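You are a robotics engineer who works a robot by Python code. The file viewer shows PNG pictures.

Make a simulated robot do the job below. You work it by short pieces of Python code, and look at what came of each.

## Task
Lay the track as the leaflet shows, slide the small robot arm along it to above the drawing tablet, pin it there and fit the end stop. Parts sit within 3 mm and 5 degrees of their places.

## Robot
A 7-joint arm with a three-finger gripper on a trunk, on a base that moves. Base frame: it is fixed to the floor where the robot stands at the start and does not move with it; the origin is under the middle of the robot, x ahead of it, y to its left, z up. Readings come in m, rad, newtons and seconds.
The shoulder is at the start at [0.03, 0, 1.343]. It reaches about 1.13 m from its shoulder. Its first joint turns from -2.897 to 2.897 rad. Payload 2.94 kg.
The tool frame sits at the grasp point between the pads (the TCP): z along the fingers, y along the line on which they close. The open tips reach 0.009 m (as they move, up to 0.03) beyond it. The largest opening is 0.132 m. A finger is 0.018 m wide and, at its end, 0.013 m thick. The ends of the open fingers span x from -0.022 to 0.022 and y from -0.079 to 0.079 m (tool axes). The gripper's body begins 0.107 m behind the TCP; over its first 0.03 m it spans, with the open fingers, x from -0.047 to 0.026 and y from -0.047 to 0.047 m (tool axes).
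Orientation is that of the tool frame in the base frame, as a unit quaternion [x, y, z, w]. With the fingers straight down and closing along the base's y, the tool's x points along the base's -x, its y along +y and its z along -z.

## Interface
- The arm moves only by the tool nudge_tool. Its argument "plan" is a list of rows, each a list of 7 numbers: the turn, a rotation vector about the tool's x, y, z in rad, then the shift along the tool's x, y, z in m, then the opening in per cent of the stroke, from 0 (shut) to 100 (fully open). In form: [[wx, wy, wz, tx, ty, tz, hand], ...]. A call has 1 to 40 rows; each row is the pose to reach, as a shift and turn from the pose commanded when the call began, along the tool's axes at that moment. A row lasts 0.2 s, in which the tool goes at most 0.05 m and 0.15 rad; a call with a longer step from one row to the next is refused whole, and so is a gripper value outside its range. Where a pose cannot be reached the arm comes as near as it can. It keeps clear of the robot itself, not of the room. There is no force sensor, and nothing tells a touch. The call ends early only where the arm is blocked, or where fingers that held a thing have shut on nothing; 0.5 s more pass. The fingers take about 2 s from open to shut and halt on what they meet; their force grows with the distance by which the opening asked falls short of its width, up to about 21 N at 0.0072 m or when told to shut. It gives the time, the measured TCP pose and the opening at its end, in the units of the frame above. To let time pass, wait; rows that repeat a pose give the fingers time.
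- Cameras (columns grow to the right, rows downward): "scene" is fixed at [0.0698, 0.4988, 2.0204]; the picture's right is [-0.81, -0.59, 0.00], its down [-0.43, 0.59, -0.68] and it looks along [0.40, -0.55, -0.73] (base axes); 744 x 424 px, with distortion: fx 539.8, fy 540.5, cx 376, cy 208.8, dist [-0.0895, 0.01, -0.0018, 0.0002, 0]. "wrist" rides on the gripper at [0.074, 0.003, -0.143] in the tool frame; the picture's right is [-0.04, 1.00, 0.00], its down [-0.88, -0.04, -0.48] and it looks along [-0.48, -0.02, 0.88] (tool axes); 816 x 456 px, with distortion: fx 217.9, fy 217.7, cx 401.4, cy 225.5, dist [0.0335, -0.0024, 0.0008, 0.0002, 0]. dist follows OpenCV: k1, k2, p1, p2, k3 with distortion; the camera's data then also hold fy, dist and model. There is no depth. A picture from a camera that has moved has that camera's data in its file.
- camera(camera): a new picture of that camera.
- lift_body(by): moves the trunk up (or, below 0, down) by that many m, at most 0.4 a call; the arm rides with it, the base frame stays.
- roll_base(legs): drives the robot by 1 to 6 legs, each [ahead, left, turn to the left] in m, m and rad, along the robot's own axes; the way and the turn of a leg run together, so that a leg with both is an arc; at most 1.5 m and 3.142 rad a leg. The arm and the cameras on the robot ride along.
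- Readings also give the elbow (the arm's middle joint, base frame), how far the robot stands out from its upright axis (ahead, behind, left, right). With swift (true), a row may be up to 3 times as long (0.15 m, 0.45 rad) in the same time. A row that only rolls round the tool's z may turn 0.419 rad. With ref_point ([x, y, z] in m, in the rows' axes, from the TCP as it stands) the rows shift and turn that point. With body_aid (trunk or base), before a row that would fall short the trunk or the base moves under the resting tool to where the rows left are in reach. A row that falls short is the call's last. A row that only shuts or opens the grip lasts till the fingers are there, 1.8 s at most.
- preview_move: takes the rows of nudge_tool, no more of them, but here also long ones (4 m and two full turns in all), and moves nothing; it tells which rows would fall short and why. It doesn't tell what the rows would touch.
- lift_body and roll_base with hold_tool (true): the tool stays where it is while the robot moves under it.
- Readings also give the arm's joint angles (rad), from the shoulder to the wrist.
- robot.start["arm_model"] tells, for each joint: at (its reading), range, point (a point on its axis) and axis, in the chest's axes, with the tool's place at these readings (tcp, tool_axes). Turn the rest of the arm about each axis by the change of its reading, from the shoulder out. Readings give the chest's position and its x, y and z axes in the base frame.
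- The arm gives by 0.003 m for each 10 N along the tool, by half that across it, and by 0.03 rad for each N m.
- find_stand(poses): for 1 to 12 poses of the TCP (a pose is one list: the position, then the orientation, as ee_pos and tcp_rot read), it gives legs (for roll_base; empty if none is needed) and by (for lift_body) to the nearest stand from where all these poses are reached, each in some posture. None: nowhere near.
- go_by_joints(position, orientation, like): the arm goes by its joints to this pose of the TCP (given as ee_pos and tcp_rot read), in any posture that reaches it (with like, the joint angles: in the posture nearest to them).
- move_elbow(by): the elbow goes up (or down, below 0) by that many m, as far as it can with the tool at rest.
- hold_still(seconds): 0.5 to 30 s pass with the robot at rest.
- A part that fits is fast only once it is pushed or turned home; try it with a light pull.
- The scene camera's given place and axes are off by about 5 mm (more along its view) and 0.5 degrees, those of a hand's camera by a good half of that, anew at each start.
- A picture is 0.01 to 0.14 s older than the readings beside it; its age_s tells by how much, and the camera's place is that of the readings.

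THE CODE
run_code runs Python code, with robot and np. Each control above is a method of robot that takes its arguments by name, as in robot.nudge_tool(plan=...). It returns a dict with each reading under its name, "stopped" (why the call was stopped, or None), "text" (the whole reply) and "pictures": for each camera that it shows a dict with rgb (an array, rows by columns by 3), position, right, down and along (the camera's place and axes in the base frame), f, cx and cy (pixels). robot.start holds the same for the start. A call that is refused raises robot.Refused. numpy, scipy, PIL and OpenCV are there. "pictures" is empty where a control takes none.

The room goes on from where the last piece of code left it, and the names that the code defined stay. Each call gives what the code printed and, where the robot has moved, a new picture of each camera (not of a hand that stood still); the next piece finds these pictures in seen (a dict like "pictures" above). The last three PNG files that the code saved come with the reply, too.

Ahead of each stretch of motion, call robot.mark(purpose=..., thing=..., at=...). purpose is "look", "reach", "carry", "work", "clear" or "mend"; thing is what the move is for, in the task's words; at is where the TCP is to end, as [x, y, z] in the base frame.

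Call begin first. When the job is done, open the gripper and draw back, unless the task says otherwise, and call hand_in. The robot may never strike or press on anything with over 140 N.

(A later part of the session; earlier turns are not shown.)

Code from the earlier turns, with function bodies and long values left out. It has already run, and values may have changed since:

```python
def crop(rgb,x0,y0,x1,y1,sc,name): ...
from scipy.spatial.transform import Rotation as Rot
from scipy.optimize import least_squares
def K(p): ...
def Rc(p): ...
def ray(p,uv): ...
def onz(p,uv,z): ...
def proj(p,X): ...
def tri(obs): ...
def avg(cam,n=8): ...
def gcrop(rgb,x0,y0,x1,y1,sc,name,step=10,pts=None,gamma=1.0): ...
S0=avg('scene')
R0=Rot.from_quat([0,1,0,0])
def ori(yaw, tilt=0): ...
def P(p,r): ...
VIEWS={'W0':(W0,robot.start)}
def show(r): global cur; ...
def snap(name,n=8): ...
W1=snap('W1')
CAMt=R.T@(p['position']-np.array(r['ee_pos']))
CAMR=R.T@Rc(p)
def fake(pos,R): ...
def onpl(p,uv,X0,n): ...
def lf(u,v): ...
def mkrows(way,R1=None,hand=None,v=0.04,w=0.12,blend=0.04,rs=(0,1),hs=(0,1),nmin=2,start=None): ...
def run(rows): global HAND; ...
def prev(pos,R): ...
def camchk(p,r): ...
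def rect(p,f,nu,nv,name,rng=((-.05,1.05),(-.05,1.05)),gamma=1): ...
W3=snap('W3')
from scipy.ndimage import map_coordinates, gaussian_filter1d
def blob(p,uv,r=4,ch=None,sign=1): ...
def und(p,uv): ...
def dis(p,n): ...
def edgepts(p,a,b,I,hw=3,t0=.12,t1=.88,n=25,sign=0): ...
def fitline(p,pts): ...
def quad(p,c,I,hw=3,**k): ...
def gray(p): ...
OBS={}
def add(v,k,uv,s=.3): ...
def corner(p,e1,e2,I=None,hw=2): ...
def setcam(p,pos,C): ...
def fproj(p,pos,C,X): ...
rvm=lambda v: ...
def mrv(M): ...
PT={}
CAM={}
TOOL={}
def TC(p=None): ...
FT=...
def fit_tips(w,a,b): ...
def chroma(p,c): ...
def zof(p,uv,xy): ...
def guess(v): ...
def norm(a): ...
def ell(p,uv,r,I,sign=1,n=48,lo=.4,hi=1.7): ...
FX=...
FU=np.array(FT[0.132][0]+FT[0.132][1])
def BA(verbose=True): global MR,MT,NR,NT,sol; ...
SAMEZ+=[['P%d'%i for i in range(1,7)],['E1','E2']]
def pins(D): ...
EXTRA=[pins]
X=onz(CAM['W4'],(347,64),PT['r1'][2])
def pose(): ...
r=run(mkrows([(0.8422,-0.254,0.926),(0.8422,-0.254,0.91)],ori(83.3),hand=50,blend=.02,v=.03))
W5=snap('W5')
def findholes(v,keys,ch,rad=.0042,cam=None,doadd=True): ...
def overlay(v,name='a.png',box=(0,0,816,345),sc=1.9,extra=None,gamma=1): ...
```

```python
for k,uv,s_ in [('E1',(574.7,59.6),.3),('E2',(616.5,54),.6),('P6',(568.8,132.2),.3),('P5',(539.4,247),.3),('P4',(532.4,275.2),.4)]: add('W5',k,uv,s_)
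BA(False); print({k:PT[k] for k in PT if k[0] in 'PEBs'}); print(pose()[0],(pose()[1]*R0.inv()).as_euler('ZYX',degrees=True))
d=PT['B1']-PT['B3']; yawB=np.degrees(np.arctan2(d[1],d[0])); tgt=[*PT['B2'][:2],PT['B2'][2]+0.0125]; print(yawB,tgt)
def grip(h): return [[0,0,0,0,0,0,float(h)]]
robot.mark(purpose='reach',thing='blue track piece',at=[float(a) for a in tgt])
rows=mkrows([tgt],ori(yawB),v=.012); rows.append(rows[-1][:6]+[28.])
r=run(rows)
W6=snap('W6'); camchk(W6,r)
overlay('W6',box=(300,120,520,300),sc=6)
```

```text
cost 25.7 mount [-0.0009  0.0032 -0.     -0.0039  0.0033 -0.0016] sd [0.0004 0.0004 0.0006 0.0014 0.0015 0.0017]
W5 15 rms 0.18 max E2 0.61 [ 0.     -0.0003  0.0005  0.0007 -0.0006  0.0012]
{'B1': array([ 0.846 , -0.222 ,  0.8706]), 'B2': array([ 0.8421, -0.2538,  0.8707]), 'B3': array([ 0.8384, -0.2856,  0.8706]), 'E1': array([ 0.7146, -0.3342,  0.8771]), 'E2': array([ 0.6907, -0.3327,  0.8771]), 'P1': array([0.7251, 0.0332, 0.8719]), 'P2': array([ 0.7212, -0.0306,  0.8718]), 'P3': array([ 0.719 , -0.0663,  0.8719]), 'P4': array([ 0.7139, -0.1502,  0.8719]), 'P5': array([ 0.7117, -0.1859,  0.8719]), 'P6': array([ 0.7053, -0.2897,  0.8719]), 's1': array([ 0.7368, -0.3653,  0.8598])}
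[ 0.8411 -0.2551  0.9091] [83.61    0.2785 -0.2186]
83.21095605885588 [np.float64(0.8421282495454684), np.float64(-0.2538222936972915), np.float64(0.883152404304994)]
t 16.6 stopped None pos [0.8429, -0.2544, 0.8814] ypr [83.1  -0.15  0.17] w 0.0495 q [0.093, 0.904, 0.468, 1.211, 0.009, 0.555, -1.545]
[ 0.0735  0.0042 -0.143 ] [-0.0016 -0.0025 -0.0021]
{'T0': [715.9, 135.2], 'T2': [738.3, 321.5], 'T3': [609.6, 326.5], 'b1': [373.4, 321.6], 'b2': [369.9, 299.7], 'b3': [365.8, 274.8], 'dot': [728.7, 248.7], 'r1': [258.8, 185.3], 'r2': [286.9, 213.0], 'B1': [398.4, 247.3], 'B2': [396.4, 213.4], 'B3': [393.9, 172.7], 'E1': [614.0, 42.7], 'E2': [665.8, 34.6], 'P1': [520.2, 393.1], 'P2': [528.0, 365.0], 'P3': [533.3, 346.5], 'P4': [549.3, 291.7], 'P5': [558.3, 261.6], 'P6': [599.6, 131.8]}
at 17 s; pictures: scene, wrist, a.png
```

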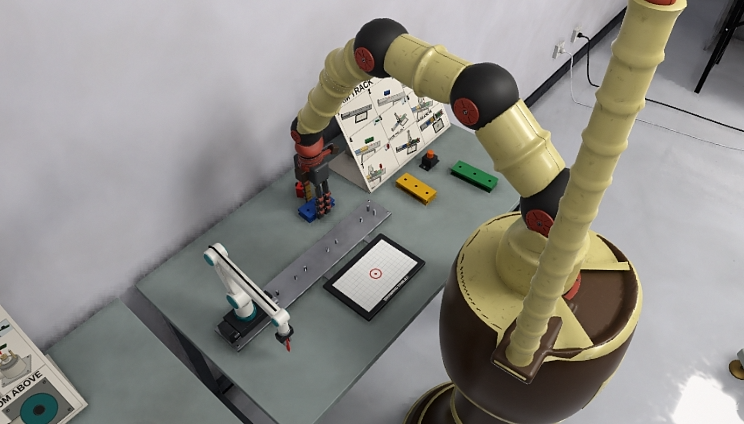

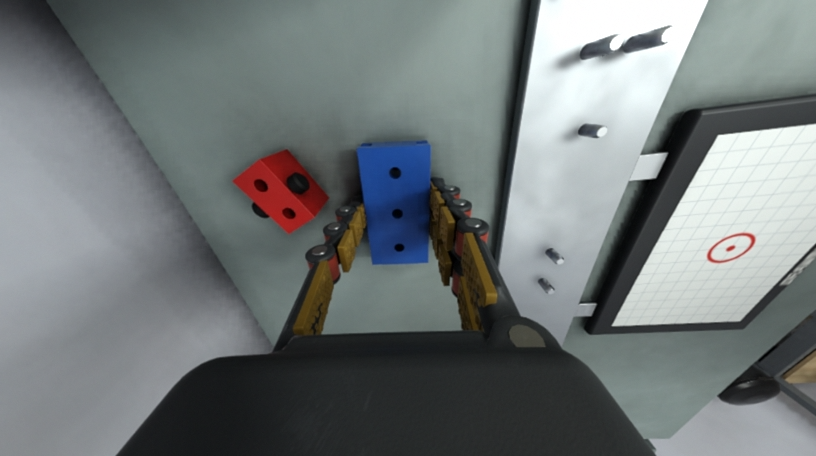

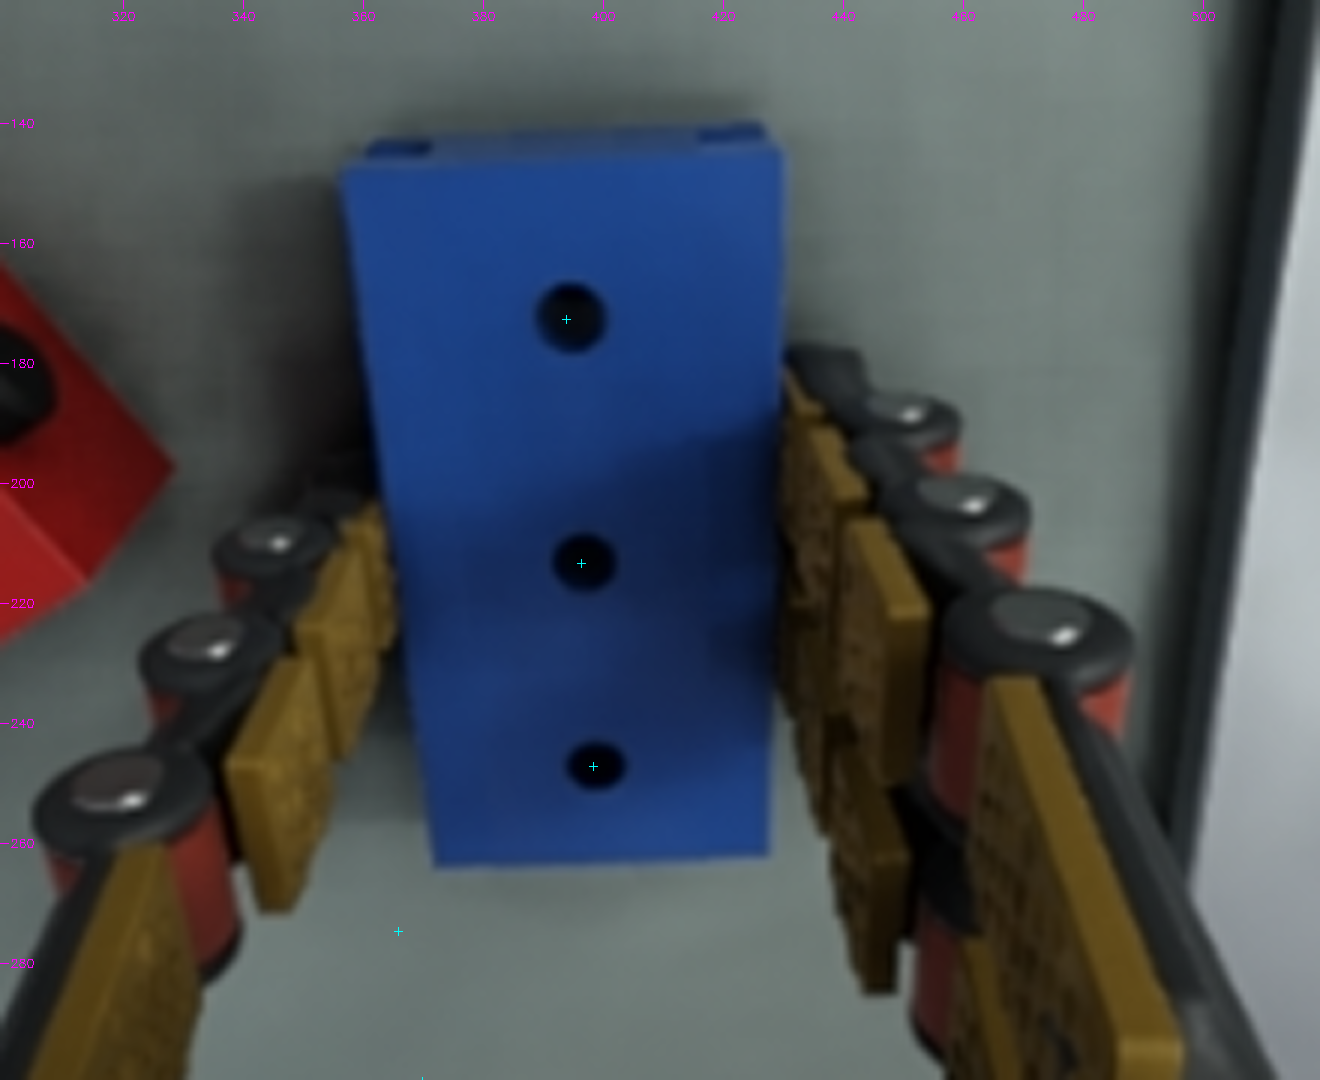

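```python
def segpts(p,g,A,B,I,inside,hw=3,n=60,thr=.25,test=None):
    """edge points of the 3D segment A-B; I is higher on the side of the point inside"""
    ts=np.linspace(.04,.96,n); X=A+ts[:,None]*(B-A); c=(X-g['position'])@Rc(g); uv=proj(g,X); uv2=proj(g,X+(B-A)*.005); ui=proj(g,X+(inside-X)*.02)
    ss=np.arange(-hw,hw+.01,.1); out=[];G=[]; H_,W_=I.shape
    for q,q2,qi,cc in zip(uv,uv2,ui,c):
        if cc[2]<=0 or np.hypot(cc[0],cc[1])>2.3*cc[2] or not(5<q[0]<W_-6 and 5<q[1]<H_-6): continue
        d=(q2-q)/np.linalg.norm(q2-q); nr=np.array([-d[1],d[0]]); nr*=np.sign(nr@(qi-q))
        Y=q+ss[:,None]*nr; pr=map_coordinates(I,[Y[:,1],Y[:,0]],order=1); gr=gaussian_filter1d(pr,5,order=1,mode='nearest'); k=gr.argmax()
        if k<5 or k>len(ss)-6 or gr[k]<=0: continue
        w=np.clip(gr-.6*gr[k],0,None)*(np.abs(ss-ss[k])<1.5); e=q+nr*(w*ss).sum()/w.sum()
        if test is not None:
            a=p['rgb'][int(np.clip(round(e[1]+2.5*nr[1]),0,H_-1)),int(np.clip(round(e[0]+2.5*nr[0]),0,W_-1))].astype(float); b=p['rgb'][int(np.clip(round(e[1]-2.2*nr[1]),0,H_-1)),int(np.clip(round(e[0]-2.2*nr[0]),0,W_-1))].astype(float)
            if not test(a,b): continue
        out.append(e); G.append(gr[k])
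    out=np.array(out).reshape(-1,2); G=np.array(G)
    return out[G>thr*G.max()] if len(G) else out
def tablet(v):
    p=VIEWS[v][0]; g=guess(v); I=gray(p); T=[PT['T%d'%i] for i in range(4)]; L=[];E=[]
    for i in range(4):
        e=segpts(p,g,T[i],T[(i+1)%4],I,PT['dot'],4,thr=.4,test=lambda a,b:a.min()>2.2*b.max() and a.min()>.8*a.max() and a.min()>90)
        L.append(fitline(p,e) if len(e)>=10 else None); E.append(e)
    for i in range(4):
        if L[i-1] is None or L[i] is None: continue
        X=np.cross(L[i-1],L[i]); n=X[:2]/X[2]
        if np.linalg.norm(n)>2.3: continue
        c=dis(p,n)[0]; gap=max(np.linalg.norm(E[j]-c,axis=1).min()/np.ptp(E[j],axis=0).max() for j in (i-1,i))
        print('T%d'%i,len(E[i-1]),len(E[i]),proj(g,T[i]).round(1),c.round(1),round(gap,2))
        if gap<1.5: add(v,'T%d'%i,c,.3*(1+gap))
    uv=proj(g,PT['dot'])
    if 12<uv[0]<804 and 12<uv[1]<330:
        r_=np.max([np.linalg.norm(proj(g,PT['dot']+d)-uv) for d in ([.0045,0,0],[0,.0045,0])]); c=blob(p,uv,r_+1,1); a=p['rgb'][int(round(c[1])),int(round(c[0]))].astype(float); b=p['rgb'][int(round(c[1])),int(round(c[0]+r_+1))].astype(float)
        if a[0]>1.4*a[1] and np.linalg.norm(c-uv)<4 and b.min()>.75*b.max() and b.min()>100: add(v,'dot',c); print('dot',uv.round(1),c.round(1))
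tablet('W6'); findholes('W6',['r1','r2'],0)
g=guess('W6')
for k in ['P6','E1']:
    c,_=ell(W6,proj(g,PT[k])+[1,0],5.5 if k=='P6' else 7,gray(W6),-1); print(k,c,proj(g,PT[k]))
BA(False)
def totool(v,X): t,R=TOOL[v]; return (np.asarray(X)-t)@R
def toworld(v,X): t,R=TOOL[v]; return np.asarray(X)@R.T+t
def holes_px(p,uvs,ch,rs): return np.array([ell(p,blob(p,uv,r_*1.5,ch),r_,p['rgb'][...,ch].astype(float))[0] for uv,r_ in zip(uvs,rs)])
hp6=holes_px(W6,[(398.8,247.3),(397,213.4),(394.6,172.5)],2,[4.6,5,5.8]); Xw=onz(CAM['W6'],hp6,PT['B2'][2]); HB=totool('W6',Xw); print(hp6,Xw,HB)
UP=TOOL['W6'][1].T@[0,0,1.]; print(UP)
print('pen',tri([(CAM['S0'],(288.7,351)),(CAM['W0'],(642,298.5)),(CAM['W1'],(766,250))]))
print('shoulder face',tri([(CAM['W0'],(636,364)),(CAM['W1'],(759.5,327))]))
print('elbow',tri([(CAM['S0'],(208.5,245.5)),(CAM['W0'],(689,444))]))
print('tab hole',tri([(CAM['W0'],(596,336.5)),(CAM['W1'],(699,300))]))
```

```text
T0 60 25 [715.9 135.2] [717.6 134.6] 0.09
T2 29 60 [738.3 321.5] [739.6 320.9] 0.08
T3 60 60 [609.6 326.5] [610.7 326. ] 0.03
dot [728.7 248.7] [730.2 247.9]
r1 [258.8 185.3] [260.4 185.1]
r2 [286.9 213. ] [288.4 213. ]
P6 [601.5815 131.4837] [599.6012 131.7672]
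E1 [616.0095  42.4805] [613.997   42.6774]
cost 28.0 mount [-0.0008  0.0031 -0.0001 -0.0038  0.0034 -0.0011] sd [0.0004 0.0004 0.0006 0.0013 0.0015 0.0017]
W6 6 rms 0.09 max dot 0.11 [-0.0001  0.0006  0.0002  0.0004 -0.0006 -0.0001]
[[398.8836 247.1933]
 [396.933  213.2998]
 [394.7495 172.504 ]] [[ 0.8465 -0.2221  0.8706]
 [ 0.8427 -0.2539  0.8706]
 [ 0.8387 -0.2858  0.8706]] [[-0.0318  0.      0.011 ]
 [ 0.0002  0.      0.0109]
 [ 0.0323  0.0002  0.0108]]
[-0.0033  0.0026 -1.    ]
pen (array([0.581 , 0.1427, 0.8797]), [0.0006, 0.0009, 0.0012])
shoulder face (array([0.7321, 0.1164, 0.964 ]), [0.0001, 0.0001])
elbow (array([0.796 , 0.1302, 1.0969]), [0.0003, 0.0003])
tab hole (array([0.726 , 0.0705, 0.8909]), [0.0006, 0.0006])
at 17 s; pictures: none, as the robot has not moved
```

```python
add('W6','P6',(601.58,131.48)); add('W6','E1',(616.0,42.48))
d=PT['P1']-PT['P6']; YAW=np.degrees(np.arctan2(d[1],d[0])); c=(PT['P1']+PT['P2'])/2; print(YAW,c)
p0=pose()[0]
robot.mark(purpose='carry',thing='blue track piece',at=[float(c[0]),float(c[1]),0.89])
r=run(mkrows([(p0[0],p0[1],0.94),(c[0],c[1]-.002,0.945),(c[0],c[1]-.001,0.918)],ori(YAW),blend=.035,rs=(.15,.85),v=.035))
W7=snap('W7'); camchk(W7,r); S7=avg('scene',4)
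tablet('W7')
print(holes_px(W7,hp6,2,[4.6,5,5.8])-hp6)
overlay('W7',box=(300,0,520,345),sc=4)
```

```text
86.48904272773085 [0.7231 0.0011 0.8718]
t 20.4 stopped None pos [0.7244, 0.0014, 0.9198] ypr [86.27  0.16 -0.01] w 0.0495 q [-0.344, 0.658, 0.586, 1.475, -0.002, 0.417, -1.159]
[ 0.076   0.0033 -0.1424] [-0.0025 -0.002  -0.0045]
T2 12 60 [674.9  83.9] [674.2  83.3] 0.22
T3 60 14 [503.8  96.3] [503.6  95.7] 0.16
[[-0.0154  0.0062]
 [-0.0134  0.0204]
 [-0.0402 -0.0268]]
{'T2': [674.9, 83.9], 'T3': [503.8, 96.3], 'b1': [120.5, 24.9], 'P1': [400.3, 227.9], 'P2': [396.9, 163.1], 'P3': [394.5, 116.2]}
at 20 s; pictures: scene, wrist, a.png
```

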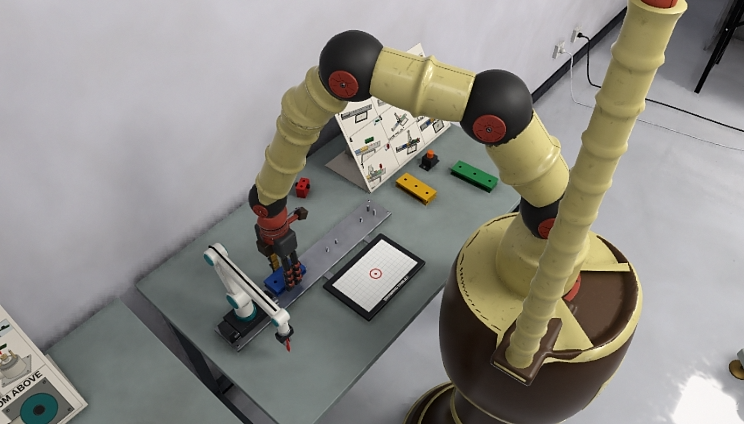

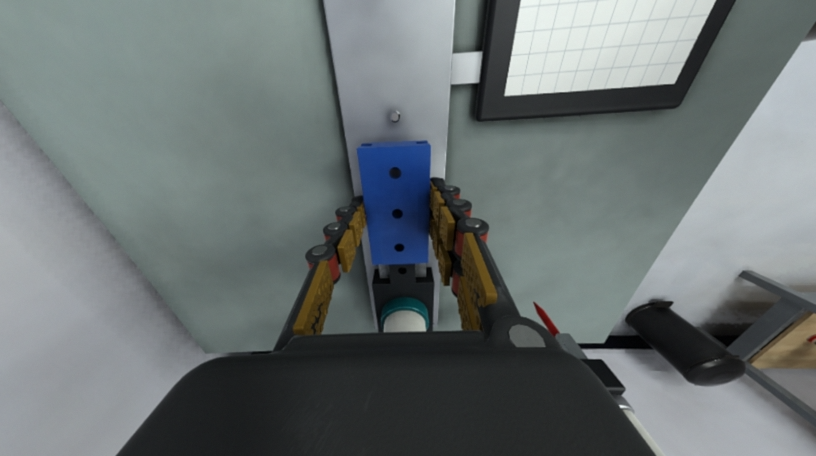

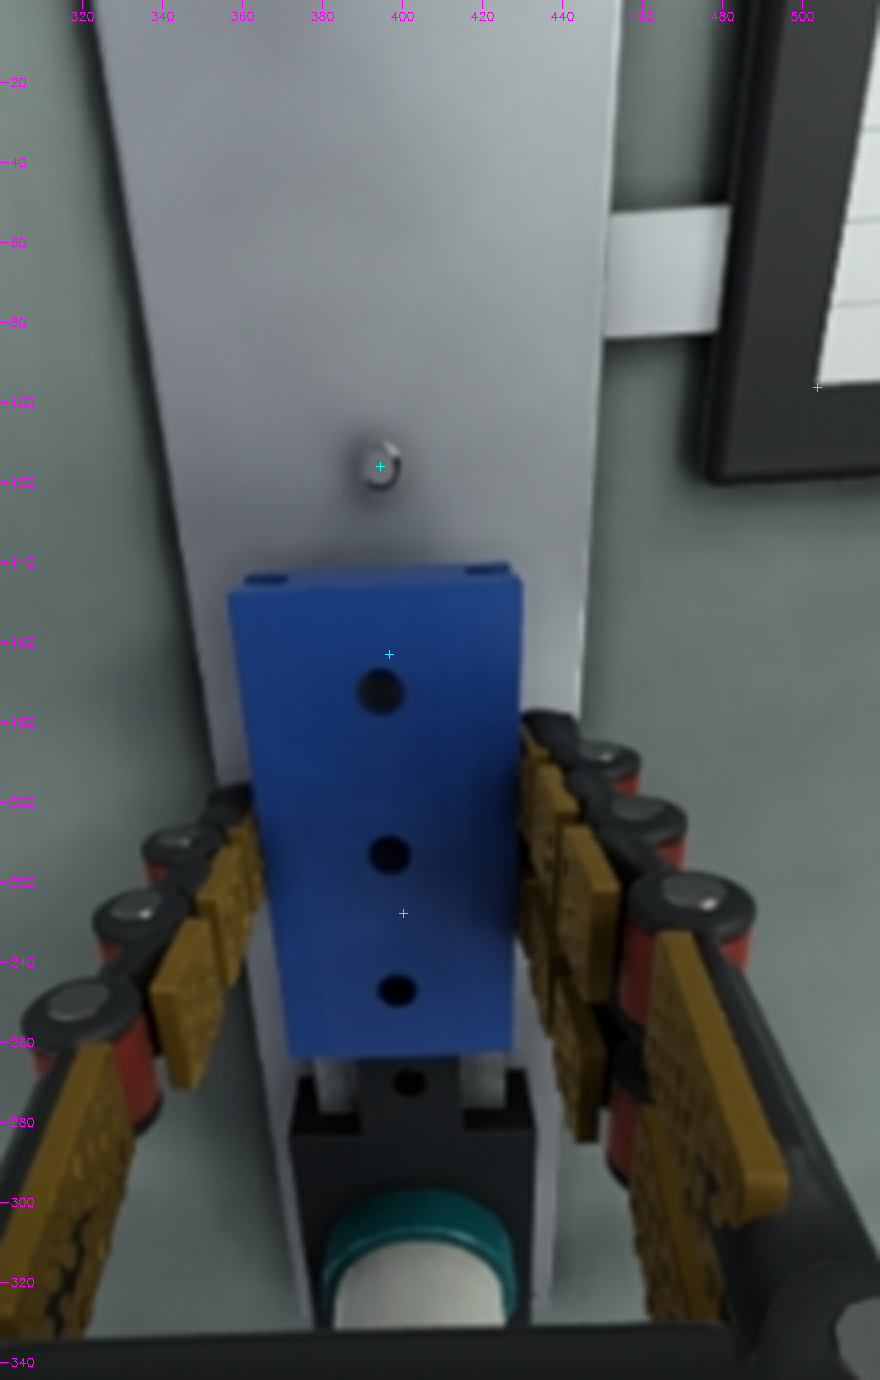

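```python
add('W7','P3',(394.4,116.5),.4)
add('W0','tab',(596,336.5),.8); add('W1','tab',(699,300),.8); add('W7','tab',blob(W7,(402,270),5.5),.3)
BA(False); print(PT['tab'])
def frame():
    d=PT['P1']-PT['P6']; d[2]=0; d/=np.linalg.norm(d); n=np.array([d[1],-d[0],0]); o=PT['P1'].copy(); o[2]=0
    return o,np.stack([n,d,[0,0,1]],1)
def tr_(X): o,F=frame(); return (np.asarray(X)-o)@F     # (across, along, z)
def wr_(x): o,F=frame(); return np.asarray(x)@F.T+o
ZP=.857
def plate_edges(v,s0,s1,hw=.045,sg=(1,1)):
    p=VIEWS[v][0]; g=CAM[v]; out=[]
    for side,s_ in zip((1,-1),sg):
        e=segpts(p,g,wr_([side*hw,s0,ZP]),wr_([side*hw,s1,ZP]),s_*gray(p),wr_([0,(s0+s1)/2,ZP]),4,20)
        x=tr_(onz(g,e,ZP)); out.append(np.median(x[:,0])); 
    return np.round(out+[np.mean(out)],5)
for s0,s1 in [(-.17,-.14),(-.14,-.1),(-.1,-.06)]: print(s0,plate_edges('W7',s0,s1))
for v in ['W3','W4','W5','W6']: print(v,plate_edges(v,-.31,-.27))
print('holes',tr_(toworld('W7',HB))); print('pins',tr_([PT['P1'],PT['P2'],PT['P3']]),'tab',tr_(PT['tab']))
print('P3 direct',tr_(onz(CAM['W7'],(394.4,116.5),PT['P3'][2])))
print('tablet',tr_([PT['T0'],PT['T1'],PT['T2'],PT['T3'],PT['dot']]))
print('up',TOOL['W7'][1]@UP)
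gcrop(W7['rgb'],380,100,410,130,24,'a.png',5,pts=[proj(CAM['W7'],PT['P3']+[.0033*np.cos(a),.0033*np.sin(a),0]) for a in np.arange(0,6.28,.785)])
gcrop(W7['rgb'],355,250,450,340,12,'b.png',5,gamma=.55)
```

```text
cost 33.3 mount [-0.0008  0.003  -0.0001 -0.0038  0.0034 -0.0006] sd [0.0004 0.0004 0.0006 0.0012 0.0013 0.0015]
W7 4 rms 0.16 max P3 0.28 [-0.0002 -0.0014 -0.0002  0.0003 -0.0007 -0.0016]
[0.7278 0.0725 0.8901]
-0.17 [ 0.0445 -0.0446 -0.0001]
-0.14 [ 0.0445 -0.0446 -0.0001]
-0.1 [ 0.0447 -0.0446  0.0001]
W3 [ 0.0445 -0.0444  0.0001]
W4 [ 0.0442 -0.044   0.0001]
W5 [ 0.0442 -0.044   0.0001]
W6 [ 0.0442 -0.044   0.0001]
holes [[ 0.0011 -0.0016  0.9085]
 [ 0.001  -0.0337  0.9087]
 [ 0.0009 -0.0657  0.9089]]
pins [[ 0.      0.      0.8719]
 [ 0.     -0.064   0.8718]
 [ 0.     -0.0998  0.8719]] tab [0.0002 0.0392 0.8901]
P3 direct [ 0.     -0.0997  0.8719]
tablet [[-0.0871 -0.3099  0.8587]
 [-0.2127 -0.3102  0.8586]
 [-0.2132 -0.1093  0.8587]
 [-0.0872 -0.1094  0.8587]
 [-0.1502 -0.2099  0.8586]]
up [-0.0027  0.0056  1.    ]
at 20 s; pictures: a.png, b.png
```

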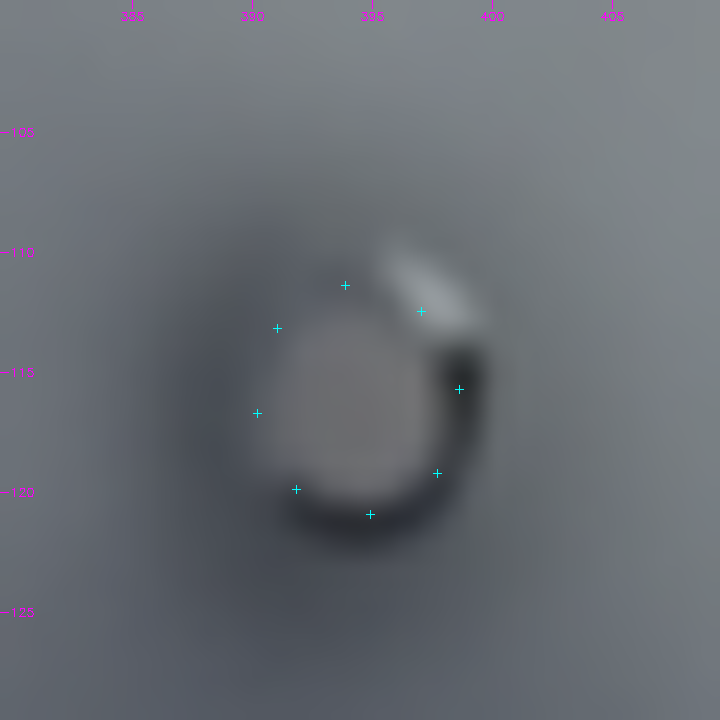

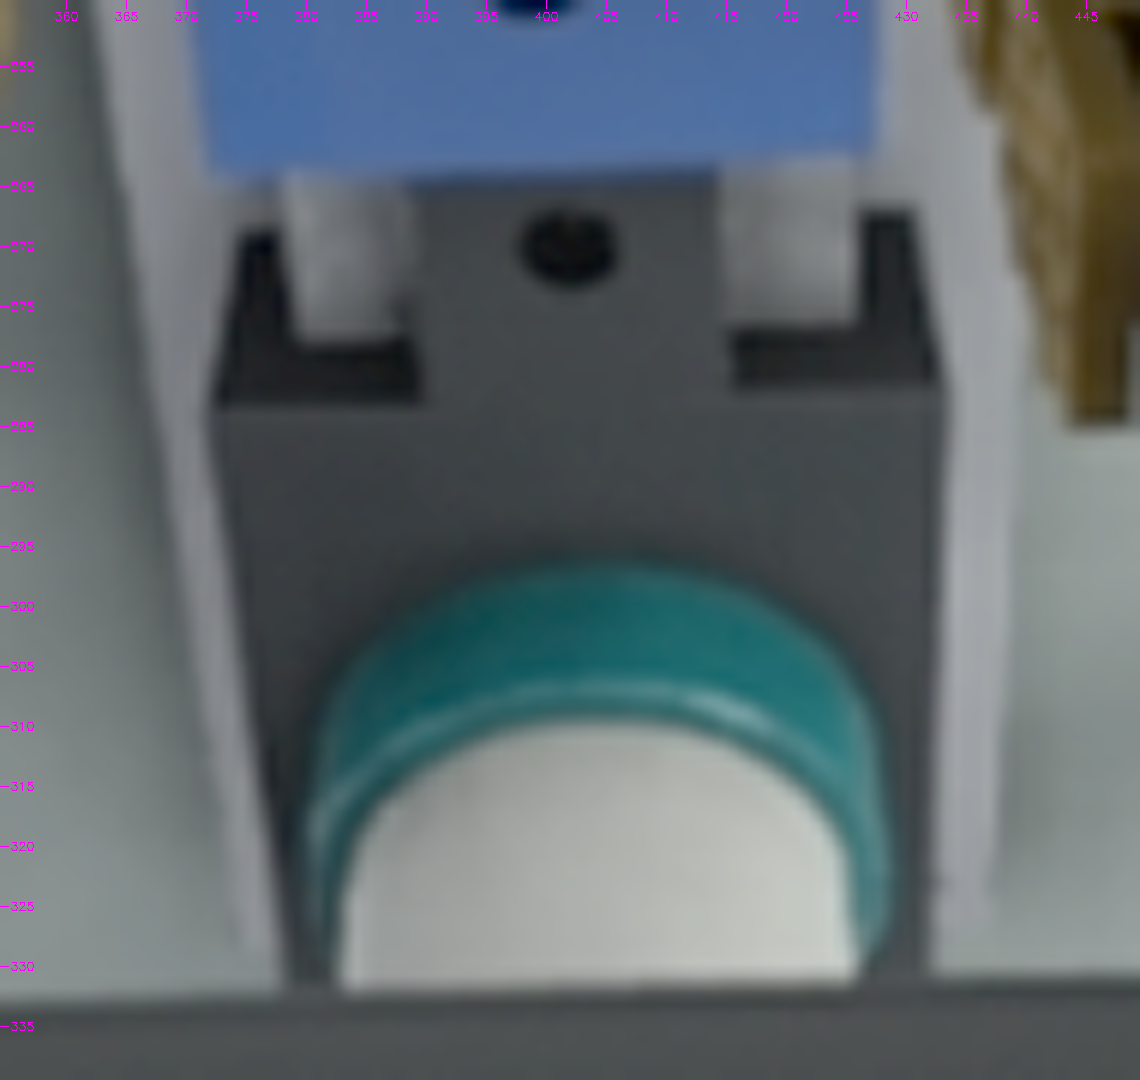

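```python
def align(v,H,up,s_mid,ztop,lat=0,across=False):
    """tool pose that puts the held part's hole line (first hole toward +along) level on the track line"""
    a=H[0]-H[-1]; a/=np.linalg.norm(a); u=up-a*(a@up); u/=np.linalg.norm(u); A=np.stack([np.cross(a,u),a,u],1)
    o,F=frame()
    if across: F=F@rvm([0,0,-np.pi/2])
    R=F@A.T; t=wr_([lat,s_mid,ztop])-R@H.mean(0); return t,Rot.from_matrix(R)
t,R=align('W7',HB,UP,-.032-.0006,.8965); print(t,(R*R0.inv()).as_euler('ZYX',degrees=True))
r=run(mkrows([t],R,v=.006))
W8=snap('W8'); tablet('W8'); print(holes_px(W8,hp6,2,[4.6,5,5.8])-hp6)
g=guess('W8'); add('W8','tab',blob(W8,proj(g,PT['tab']),5.8),.3)
BA(False); print('holes',tr_(toworld('W8',HB)),plate_edges('W8',-.16,-.08))
def pinview(v,k,name='a.png',hw=15):
    u=proj(CAM[v],PT[k]); print(k,u); u=u.round().astype(int)
    gcrop(VIEWS[v][0]['rgb'],u[0]-hw,max(u[1]-hw,0),u[0]+hw,u[1]+hw,360/hw,name,5,pts=[proj(CAM[v],PT[k]+[.0029*np.cos(a),.0029*np.sin(a),0]) for a in np.arange(0,6.28,.785)])
pinview('W8','P3')
```

```text
[0.7233 0.0011 0.9074] [86.5749 -0.1875  0.1476]
t 21.5 stopped None pos [0.7231, 0.001, 0.908] ypr [86.92 -0.15  0.33] w 0.0495 q [-0.344, 0.681, 0.59, 1.459, 0.017, 0.41, -1.185]
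T2 10 60 [691.7  81.7] [689.9  81.6] 0.3
T3 60 13 [509.9  93.1] [509.3  93.4] 0.19
[[-0.0259  0.013 ]
 [-0.0278  0.0219]
 [-0.0396  0.0016]]
cost 35.5 mount [-0.0008  0.0031 -0.0002 -0.0036  0.0031 -0.0007] sd [0.0004 0.0004 0.0006 0.0012 0.0013 0.0014]
W8 3 rms 0.11 max T2 0.17 [ 0.0001  0.0007 -0.0003 -0.0005 -0.0004  0.0001]
holes [[-0.0004  0.0002  0.8968]
 [-0.0002 -0.0319  0.8968]
 [-0.0001 -0.064   0.8968]] [ 0.0445 -0.0444  0.0001]
P3 [392.8092 114.0019]
at 22 s; pictures: scene, wrist, a.png
```

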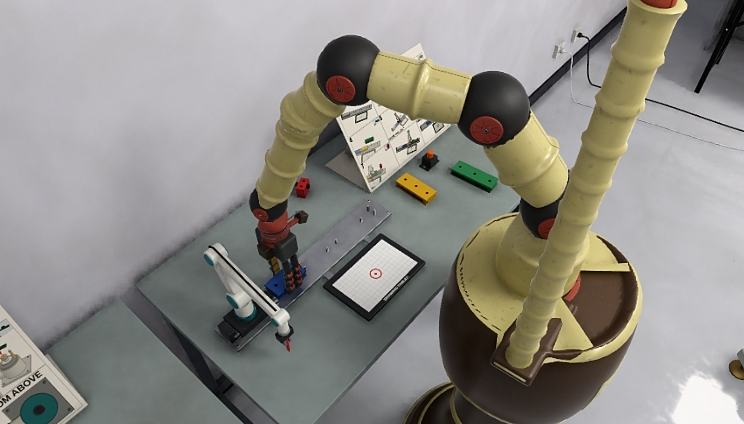

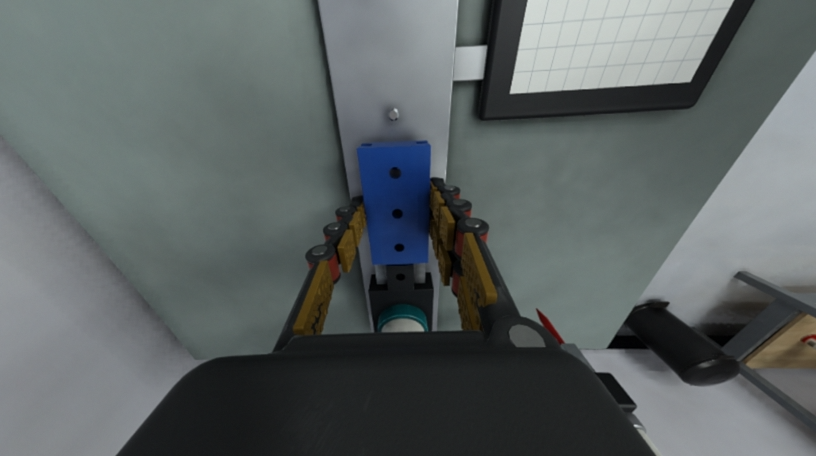

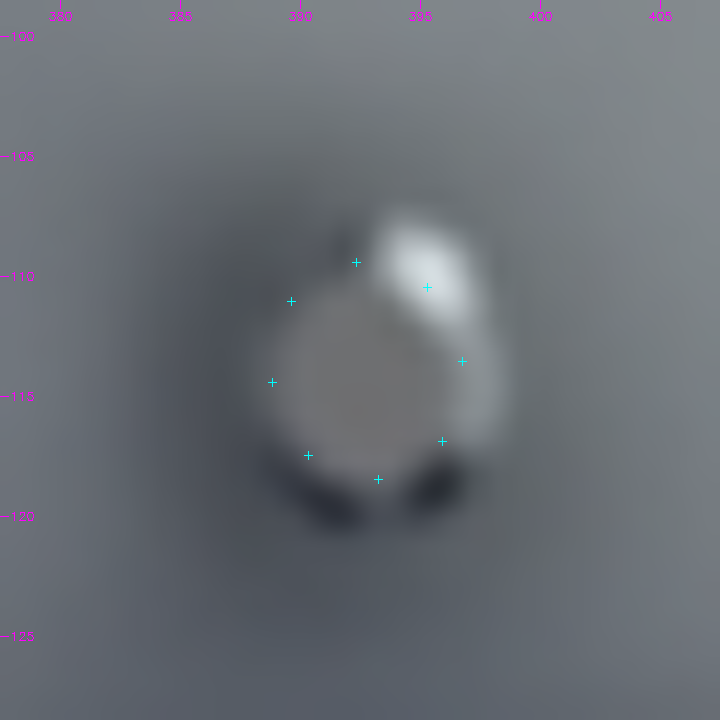

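```python
def rel(d,v=.005,hand=None,R=None,**k):
    p0,Ra=pose(); return mkrows([p0+np.array(d)],R,hand=hand,v=v,**k)
p0=pose()[0]
robot.mark(purpose='work',thing='blue track piece',at=[float(p0[0]),float(p0[1]),0.888])
r=run(rel([.0002,-.0001,-.009]))
if r['ee_pos'][2]<p0[2]-.009+.0025:
    r=run(rel([0,0,-.016]))
W9=snap('W9'); tablet('W9'); print(holes_px(W9,hp6,2,[4.6,5,5.8])-hp6)
g=guess('W9'); add('W9','tab',blob(W9,proj(g,PT['tab']),6),.3)
BA(False); print('holes',tr_(toworld('W9',HB)),plate_edges('W9',-.16,-.08), 'commanded top',.8968-.025)
gcrop(W9['rgb'],330,90,470,320,5,'a.png',gamma=.7)
```

```text
t 22.3 stopped None pos [0.7231, 0.0014, 0.9005] ypr [86.92 -0.32  0.33] w 0.0495 q [-0.344, 0.695, 0.595, 1.45, 0.019, 0.396, -1.187]
t 23.7 stopped None pos [0.7228, 0.0029, 0.89] ypr [86.92 -0.31  0.66] w 0.0495 q [-0.342, 0.728, 0.592, 1.424, 0.024, 0.403, -1.192]
T3 60 11 [523.1  89.4] [521.8  91.4] 0.26
[[0.1664 1.3905]
 [0.1639 1.2424]
 [0.1474 0.9799]]
cost 40.1 mount [-0.0008  0.0031 -0.0003 -0.0039  0.0034 -0.0007] sd [0.0004 0.0004 0.0006 0.0012 0.0013 0.0013]
W9 2 rms 0.2 max T3 0.23 [ 0.0007 -0.0005 -0.0006  0.0011  0.0012  0.0004]
holes [[-0.0001  0.0007  0.8785]
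 [ 0.0002 -0.0314  0.8784]
 [ 0.0003 -0.0635  0.8784]] [ 0.0444 -0.0445 -0.0001] commanded top 0.8718
at 24 s; pictures: scene, wrist, a.png
```

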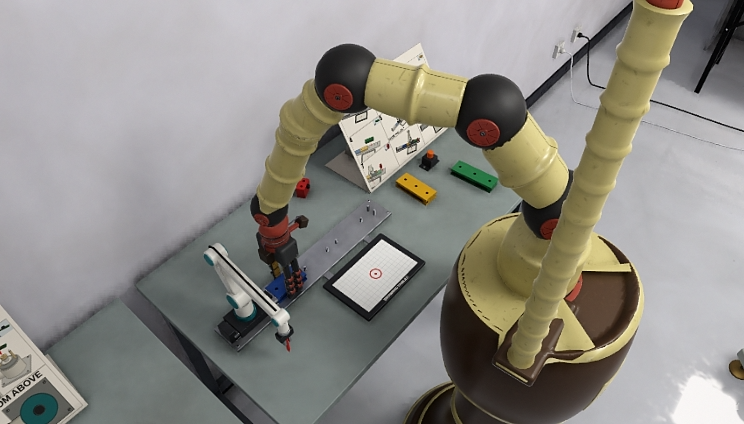

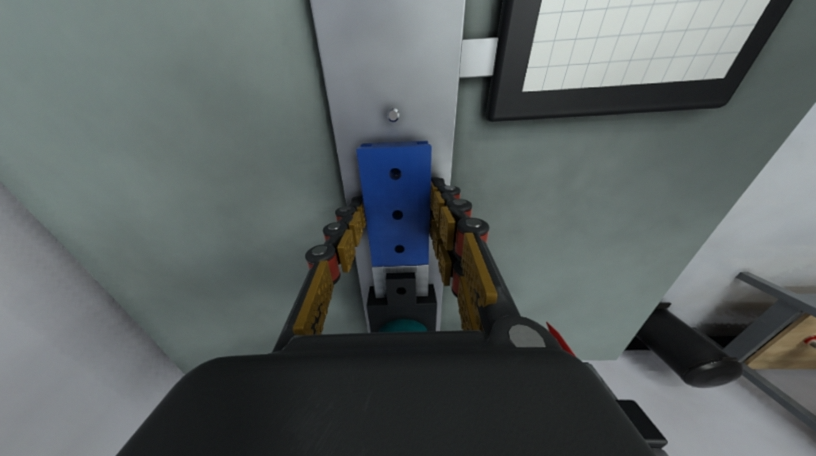

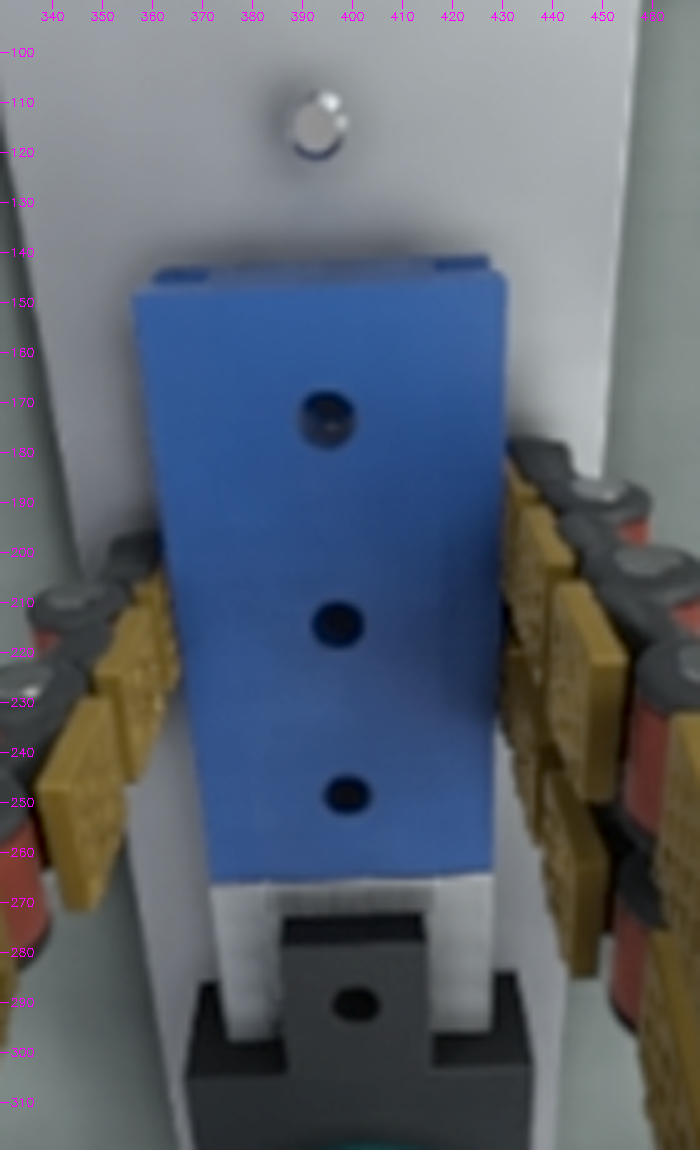

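```python
p0=pose()[0]
robot.mark(purpose='work',thing='blue track piece',at=[float(p0[0]),float(p0[1]),float(p0[2]+.003)])
r=run(rel([0,0,.009]))
W10=snap('W10'); tablet('W10'); hp=holes_px(W10,hp6,2,[4.6,5,5.8]); print(hp-hp6)
g=guess('W10'); add('W10','tab',blob(W10,proj(g,PT['tab']),6),.3)
BA(False); print('holes',tr_(toworld('W10',HB)),tr_(onz(CAM['W10'],hp,.8787)),plate_edges('W10',-.16,-.08), 'commanded top',.8968-.025+.009)
```

```text
t 24.4 stopped None pos [0.7228, 0.0026, 0.8903] ypr [86.84 -0.23  0.41] w 0.0495 q [-0.342, 0.716, 0.597, 1.436, 0.023, 0.391, -1.189]
T3 60 11 [523.1  92.1] [521.7  91.9] 0.22
[[0.0757 1.4122]
 [0.0972 1.261 ]
 [0.0443 1.0019]]
cost 44.0 mount [-0.0008  0.0032 -0.0004 -0.0039  0.0035 -0.0008] sd [0.0004 0.0004 0.0006 0.0012 0.0013 0.0013]
W10 2 rms 0.1 max tab 0.11 [ 0.0006 -0.0006 -0.0007  0.0002 -0.001   0.0001]
holes [[-0.      0.0002  0.8788]
 [ 0.0002 -0.0318  0.8787]
 [ 0.0003 -0.0639  0.8786]] [[ 0.      0.0017  0.8787]
 [ 0.0002 -0.0308  0.8787]
 [ 0.0003 -0.0633  0.8787]] [ 0.0443 -0.0445 -0.0001] commanded top 0.8808
at 24 s; pictures: scene, wrist
```

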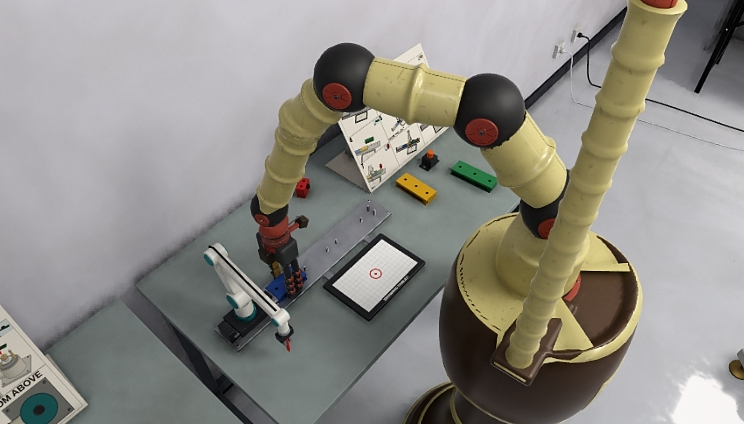

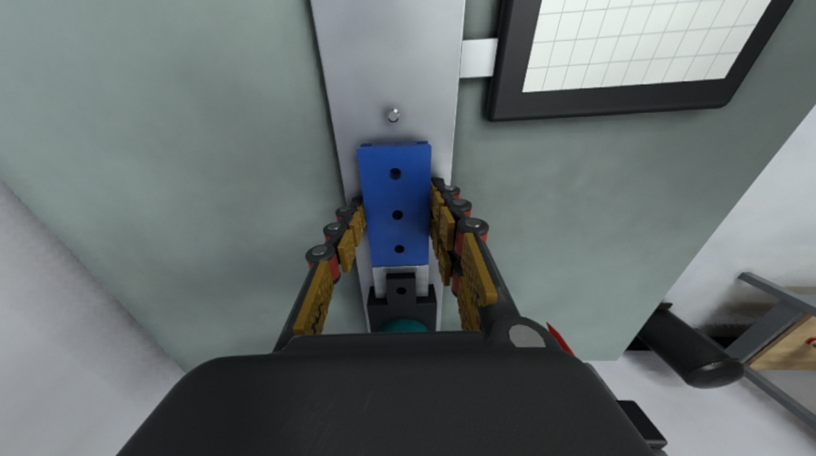

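```python
def edges_at(v,s0,s1,hw,z,I,n=15,w=3):
    p=VIEWS[v][0]; g=CAM[v]; out=[]
    for side in (1,-1):
        e=segpts(p,g,wr_([side*hw,s0,z]),wr_([side*hw,s1,z]),I,wr_([0,(s0+s1)/2,z]),w,n)
        x=tr_(onz(g,e,z)); out.append(np.median(x[:,0]))
    return np.round(np.array(out+[out[0]-out[1]])*1000,2)
print('fixed',edges_at('W10',.045,.058,.025,.8805,gray(W10)),edges_at('W10',.02,.035,.025,.8805,gray(W10)))
print('blue',edges_at('W10',-.08,-.065,.025,.8805,-W10['rgb'][...,0].astype(float)))
for z in (.8787,.8795,.8805,.8815): print(z,tr_(onz(CAM['W10'],hp,z))[:,1])
# rail height from the end faces
for v,top,bot in [('W0',(348,271),(349,266)),('W0',(408.5,302.7),(409,297)),('W1',(421.5,215.7),(421.3,212)),('W3',(351,238.8),(353,232.6))]:
    X=onz(CAM[v],top,.8707); print(v,zof(CAM[v],bot,X))
X=onz(CAM['W6'],(314.5,216.5),PT['r1'][2]); print(zof(CAM['W6'],(328.7,197),X))
S10=avg('scene',6)
gcrop(W10['rgb'],360,250,445,310,14,'a.png',5,gamma=.7)
gcrop(S10['rgb'],250,255,320,320,14,'b.png',5,gamma=.7)
```

```text
fixed [ 25.17 -25.38  50.56] [ 24.82 -25.25  50.07]
blue [ 25.46 -24.65  50.1 ]
0.8787 [ 0.0017 -0.0308 -0.0633]
0.8795 [ 0.0011 -0.0311 -0.0635]
0.8805 [ 0.0004 -0.0316 -0.0638]
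0.8815 [-0.0003 -0.0321 -0.064 ]
W0 (np.float64(0.8510131381432163), array([0.5523, 0.1777]))
W0 (np.float64(0.8494971382182102), array([-0.7386,  0.0311]))
W1 (np.float64(0.8512611702549547), array([-0.4958,  0.0957]))
W3 (np.float64(0.8518548766434958), array([0.3233, 0.1236]))
(np.float64(0.8475782177396974), array([0.5466, 0.4215]))
at 24 s; pictures: a.png, b.png
```

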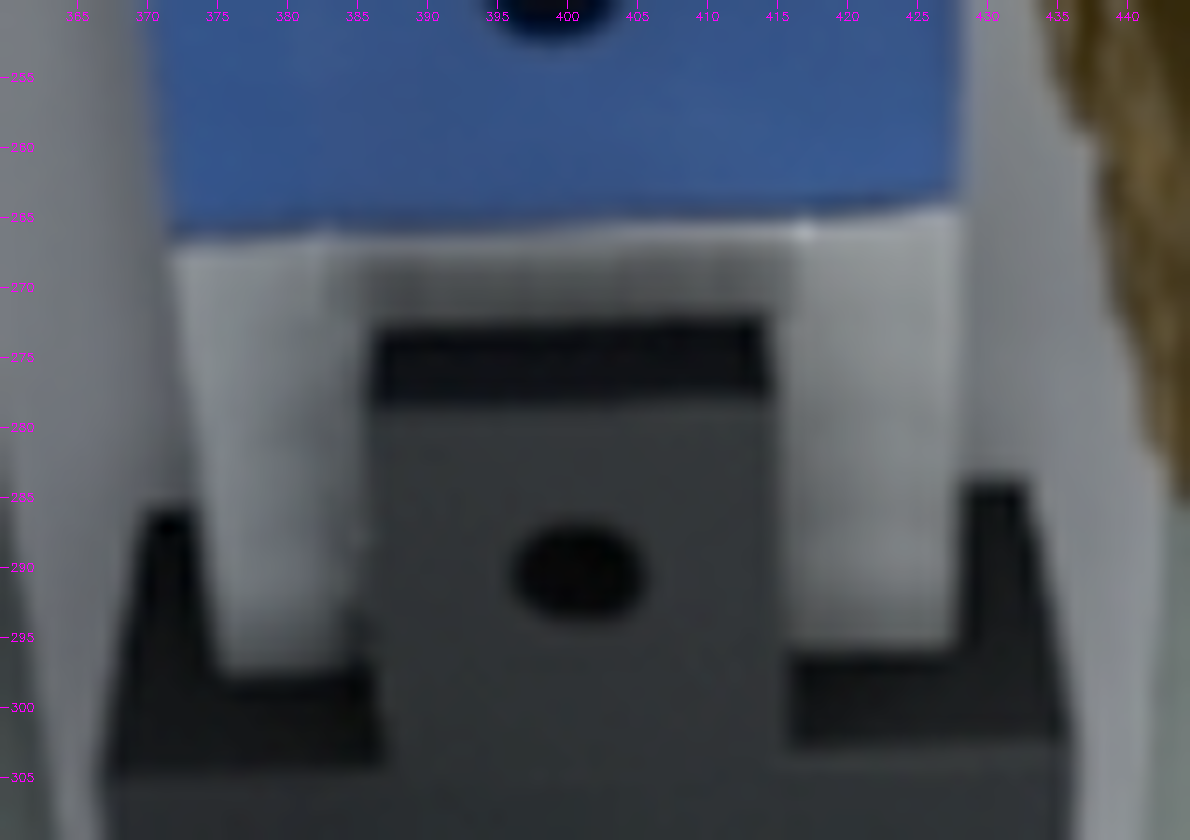

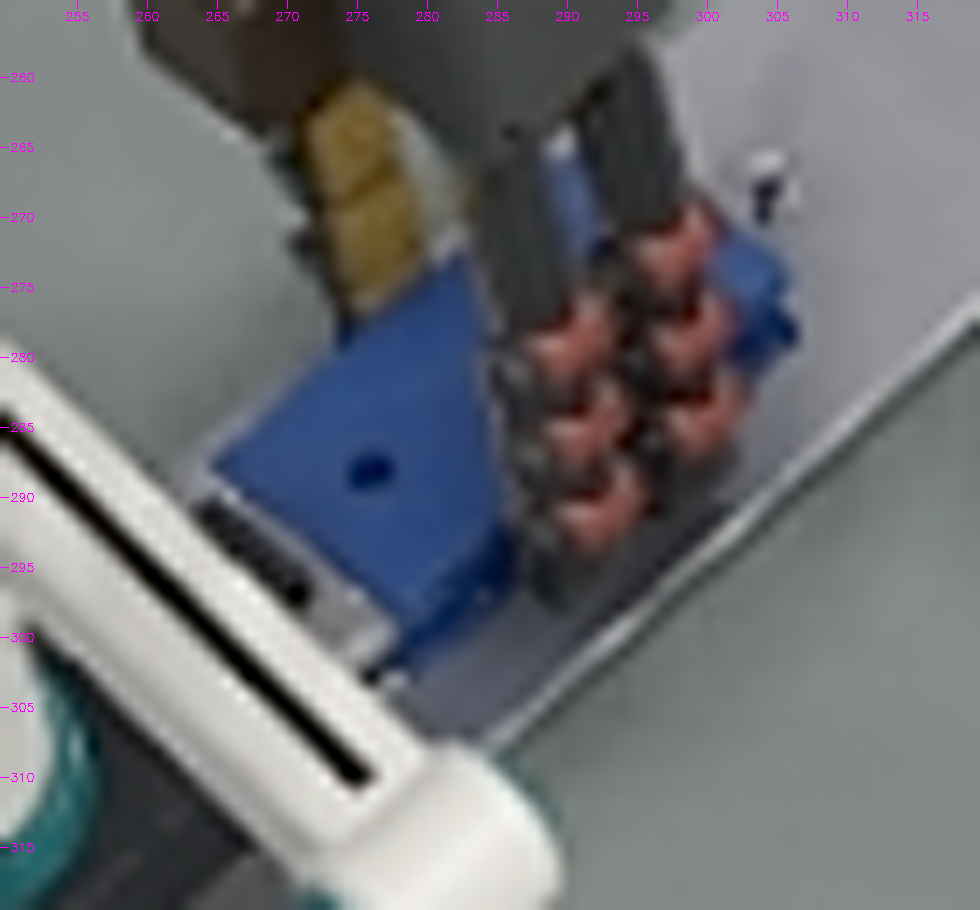

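```python
from scipy.spatial import ConvexHull
def boxc(c,yaw,L,W,z0,z1):
    a=np.array([np.cos(yaw),np.sin(yaw),0]); b=np.array([-a[1],a[0],0])
    return np.array([np.array([c[0],c[1],z])+i*a*L/2+j*b*W/2 for z in (z0,z1) for i,j in ((1,1),(1,-1),(-1,-1),(-1,1))])
def fitbox(views,c,yaw,x0,z1,Ifun,test=None):
    x=np.array(list(x0)+[0.])
    for it in range(2):
        data=[]
        for v in views:
            p=S0 if v=='S0' else VIEWS[v][0]; g=CAM[v]; B=boxc(c,yaw,*x[:3],z1); h=ConvexHull(und(p,proj(g,B))).vertices
            for i,j in zip(h,np.roll(h,-1)):
                e=segpts(p,g,B[i],B[j],Ifun(p),B.mean(0),3,24,.5,test)
                if len(e)>8: data.append((v,i,j,und(p,e[3:-3]),p['f']))
        def f(x):
            o=[]; B=boxc(c,yaw,*x[:3],z1)
            for v,i,j,N,ff in data:
                cc=(np.vstack([B[[i,j]],B.mean(0)])-CAM[v]['position'])@Rc(CAM[v]); n=cc[:,:2]/cc[:,2:]; d=n[1]-n[0]; nr=np.array([-d[1],d[0]])/np.linalg.norm(d); nr*=-np.sign(nr@(n[2]-n[0]))
                o.append((N-n[0])@nr*ff-x[3])
            return np.r_[np.concatenate(o),x[3]*1.]
        s=least_squares(f,x,x_scale=[.001,.001,.001,.1],loss='cauchy',f_scale=.3); x=s.x
    return x,np.median(np.abs(s.fun))
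cR=(PT['r1']+PT['r2'])/2; d=PT['r2']-PT['r1']; yawR=np.arctan2(d[1],d[0]); print(cR,np.degrees(yawR))
print('red',fitbox(['W2','W4','W5','W6'],cR,yawR,(.05,.024,.847),cR[2],lambda p:-p['rgb'][...,1].astype(float),lambda a,b:a[0]>1.5*a[1] and b[1]>45))
lum=lambda p:p['rgb'].astype(float)@[.299,.587,.114]
d=PT['g1']-PT['g3']; print('green',fitbox(['W0','W1','W2','S0'],PT['g2'],np.arctan2(d[1],d[0]),(.14,.05,.848),PT['g2'][2],lambda p:-p['rgb'][...,0].astype(float)))
d=PT['b1']-PT['b3']; print('blue',fitbox(['W2','W3','S0'],PT['b2'],np.arctan2(d[1],d[0]),(.1,.05,.848),PT['b2'][2],lambda p:-lum(p)))
d=PT['B1']-PT['B3']; print('Blue',fitbox(['W4','W5'],PT['B2'],np.arctan2(d[1],d[0]),(.1,.05,.848),PT['b2'][2],lambda p:-lum(p)))
print('hole in scene',tri([(CAM['S0'],blob(S10,(276,288.2),3)),(CAM['W10'],hp[0])]))
gcrop(W6['rgb'],225,140,340,240,10,'a.png',gamma=.7,pts=proj(CAM['W6'],boxc(cR,yawR,.05,.024,.8467,cR[2])))
gcrop(W3['rgb'],435,305,500,340,18,'b.png',5,gamma=.7,pts=proj(CAM['W3'],wr_([[a,.018,z] for a in (-.025,.025) for z in (.857,.881)])))
gcrop(W1['rgb'],660,272,730,318,18,'c.png',5,gamma=.7,pts=proj(CAM['W1'],wr_([[a,s,z] for a in (-.025,.025) for z in (.857,.881) for s in (.018,.06)])))
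```

```text
[ 0.9214 -0.284   0.8844] 113.42239654086647
red (array([ 0.0476,  0.0253,  0.8466, -0.0849]), np.float64(0.1204485406767919))
green (array([ 0.1388,  0.0499,  0.8467, -0.1751]), np.float64(0.14301207235446378))
blue (array([0.0983, 0.0476, 0.8468, 0.1629]), np.float64(0.1307957701856047))
Blue (array([0.0981, 0.0484, 0.9974, 0.5148]), np.float64(0.09714457051434727))
hole in scene (array([0.725 , 0.0337, 0.8811]), [0.0001, 0.0001])
at 24 s; pictures: a.png, b.png, c.png
```

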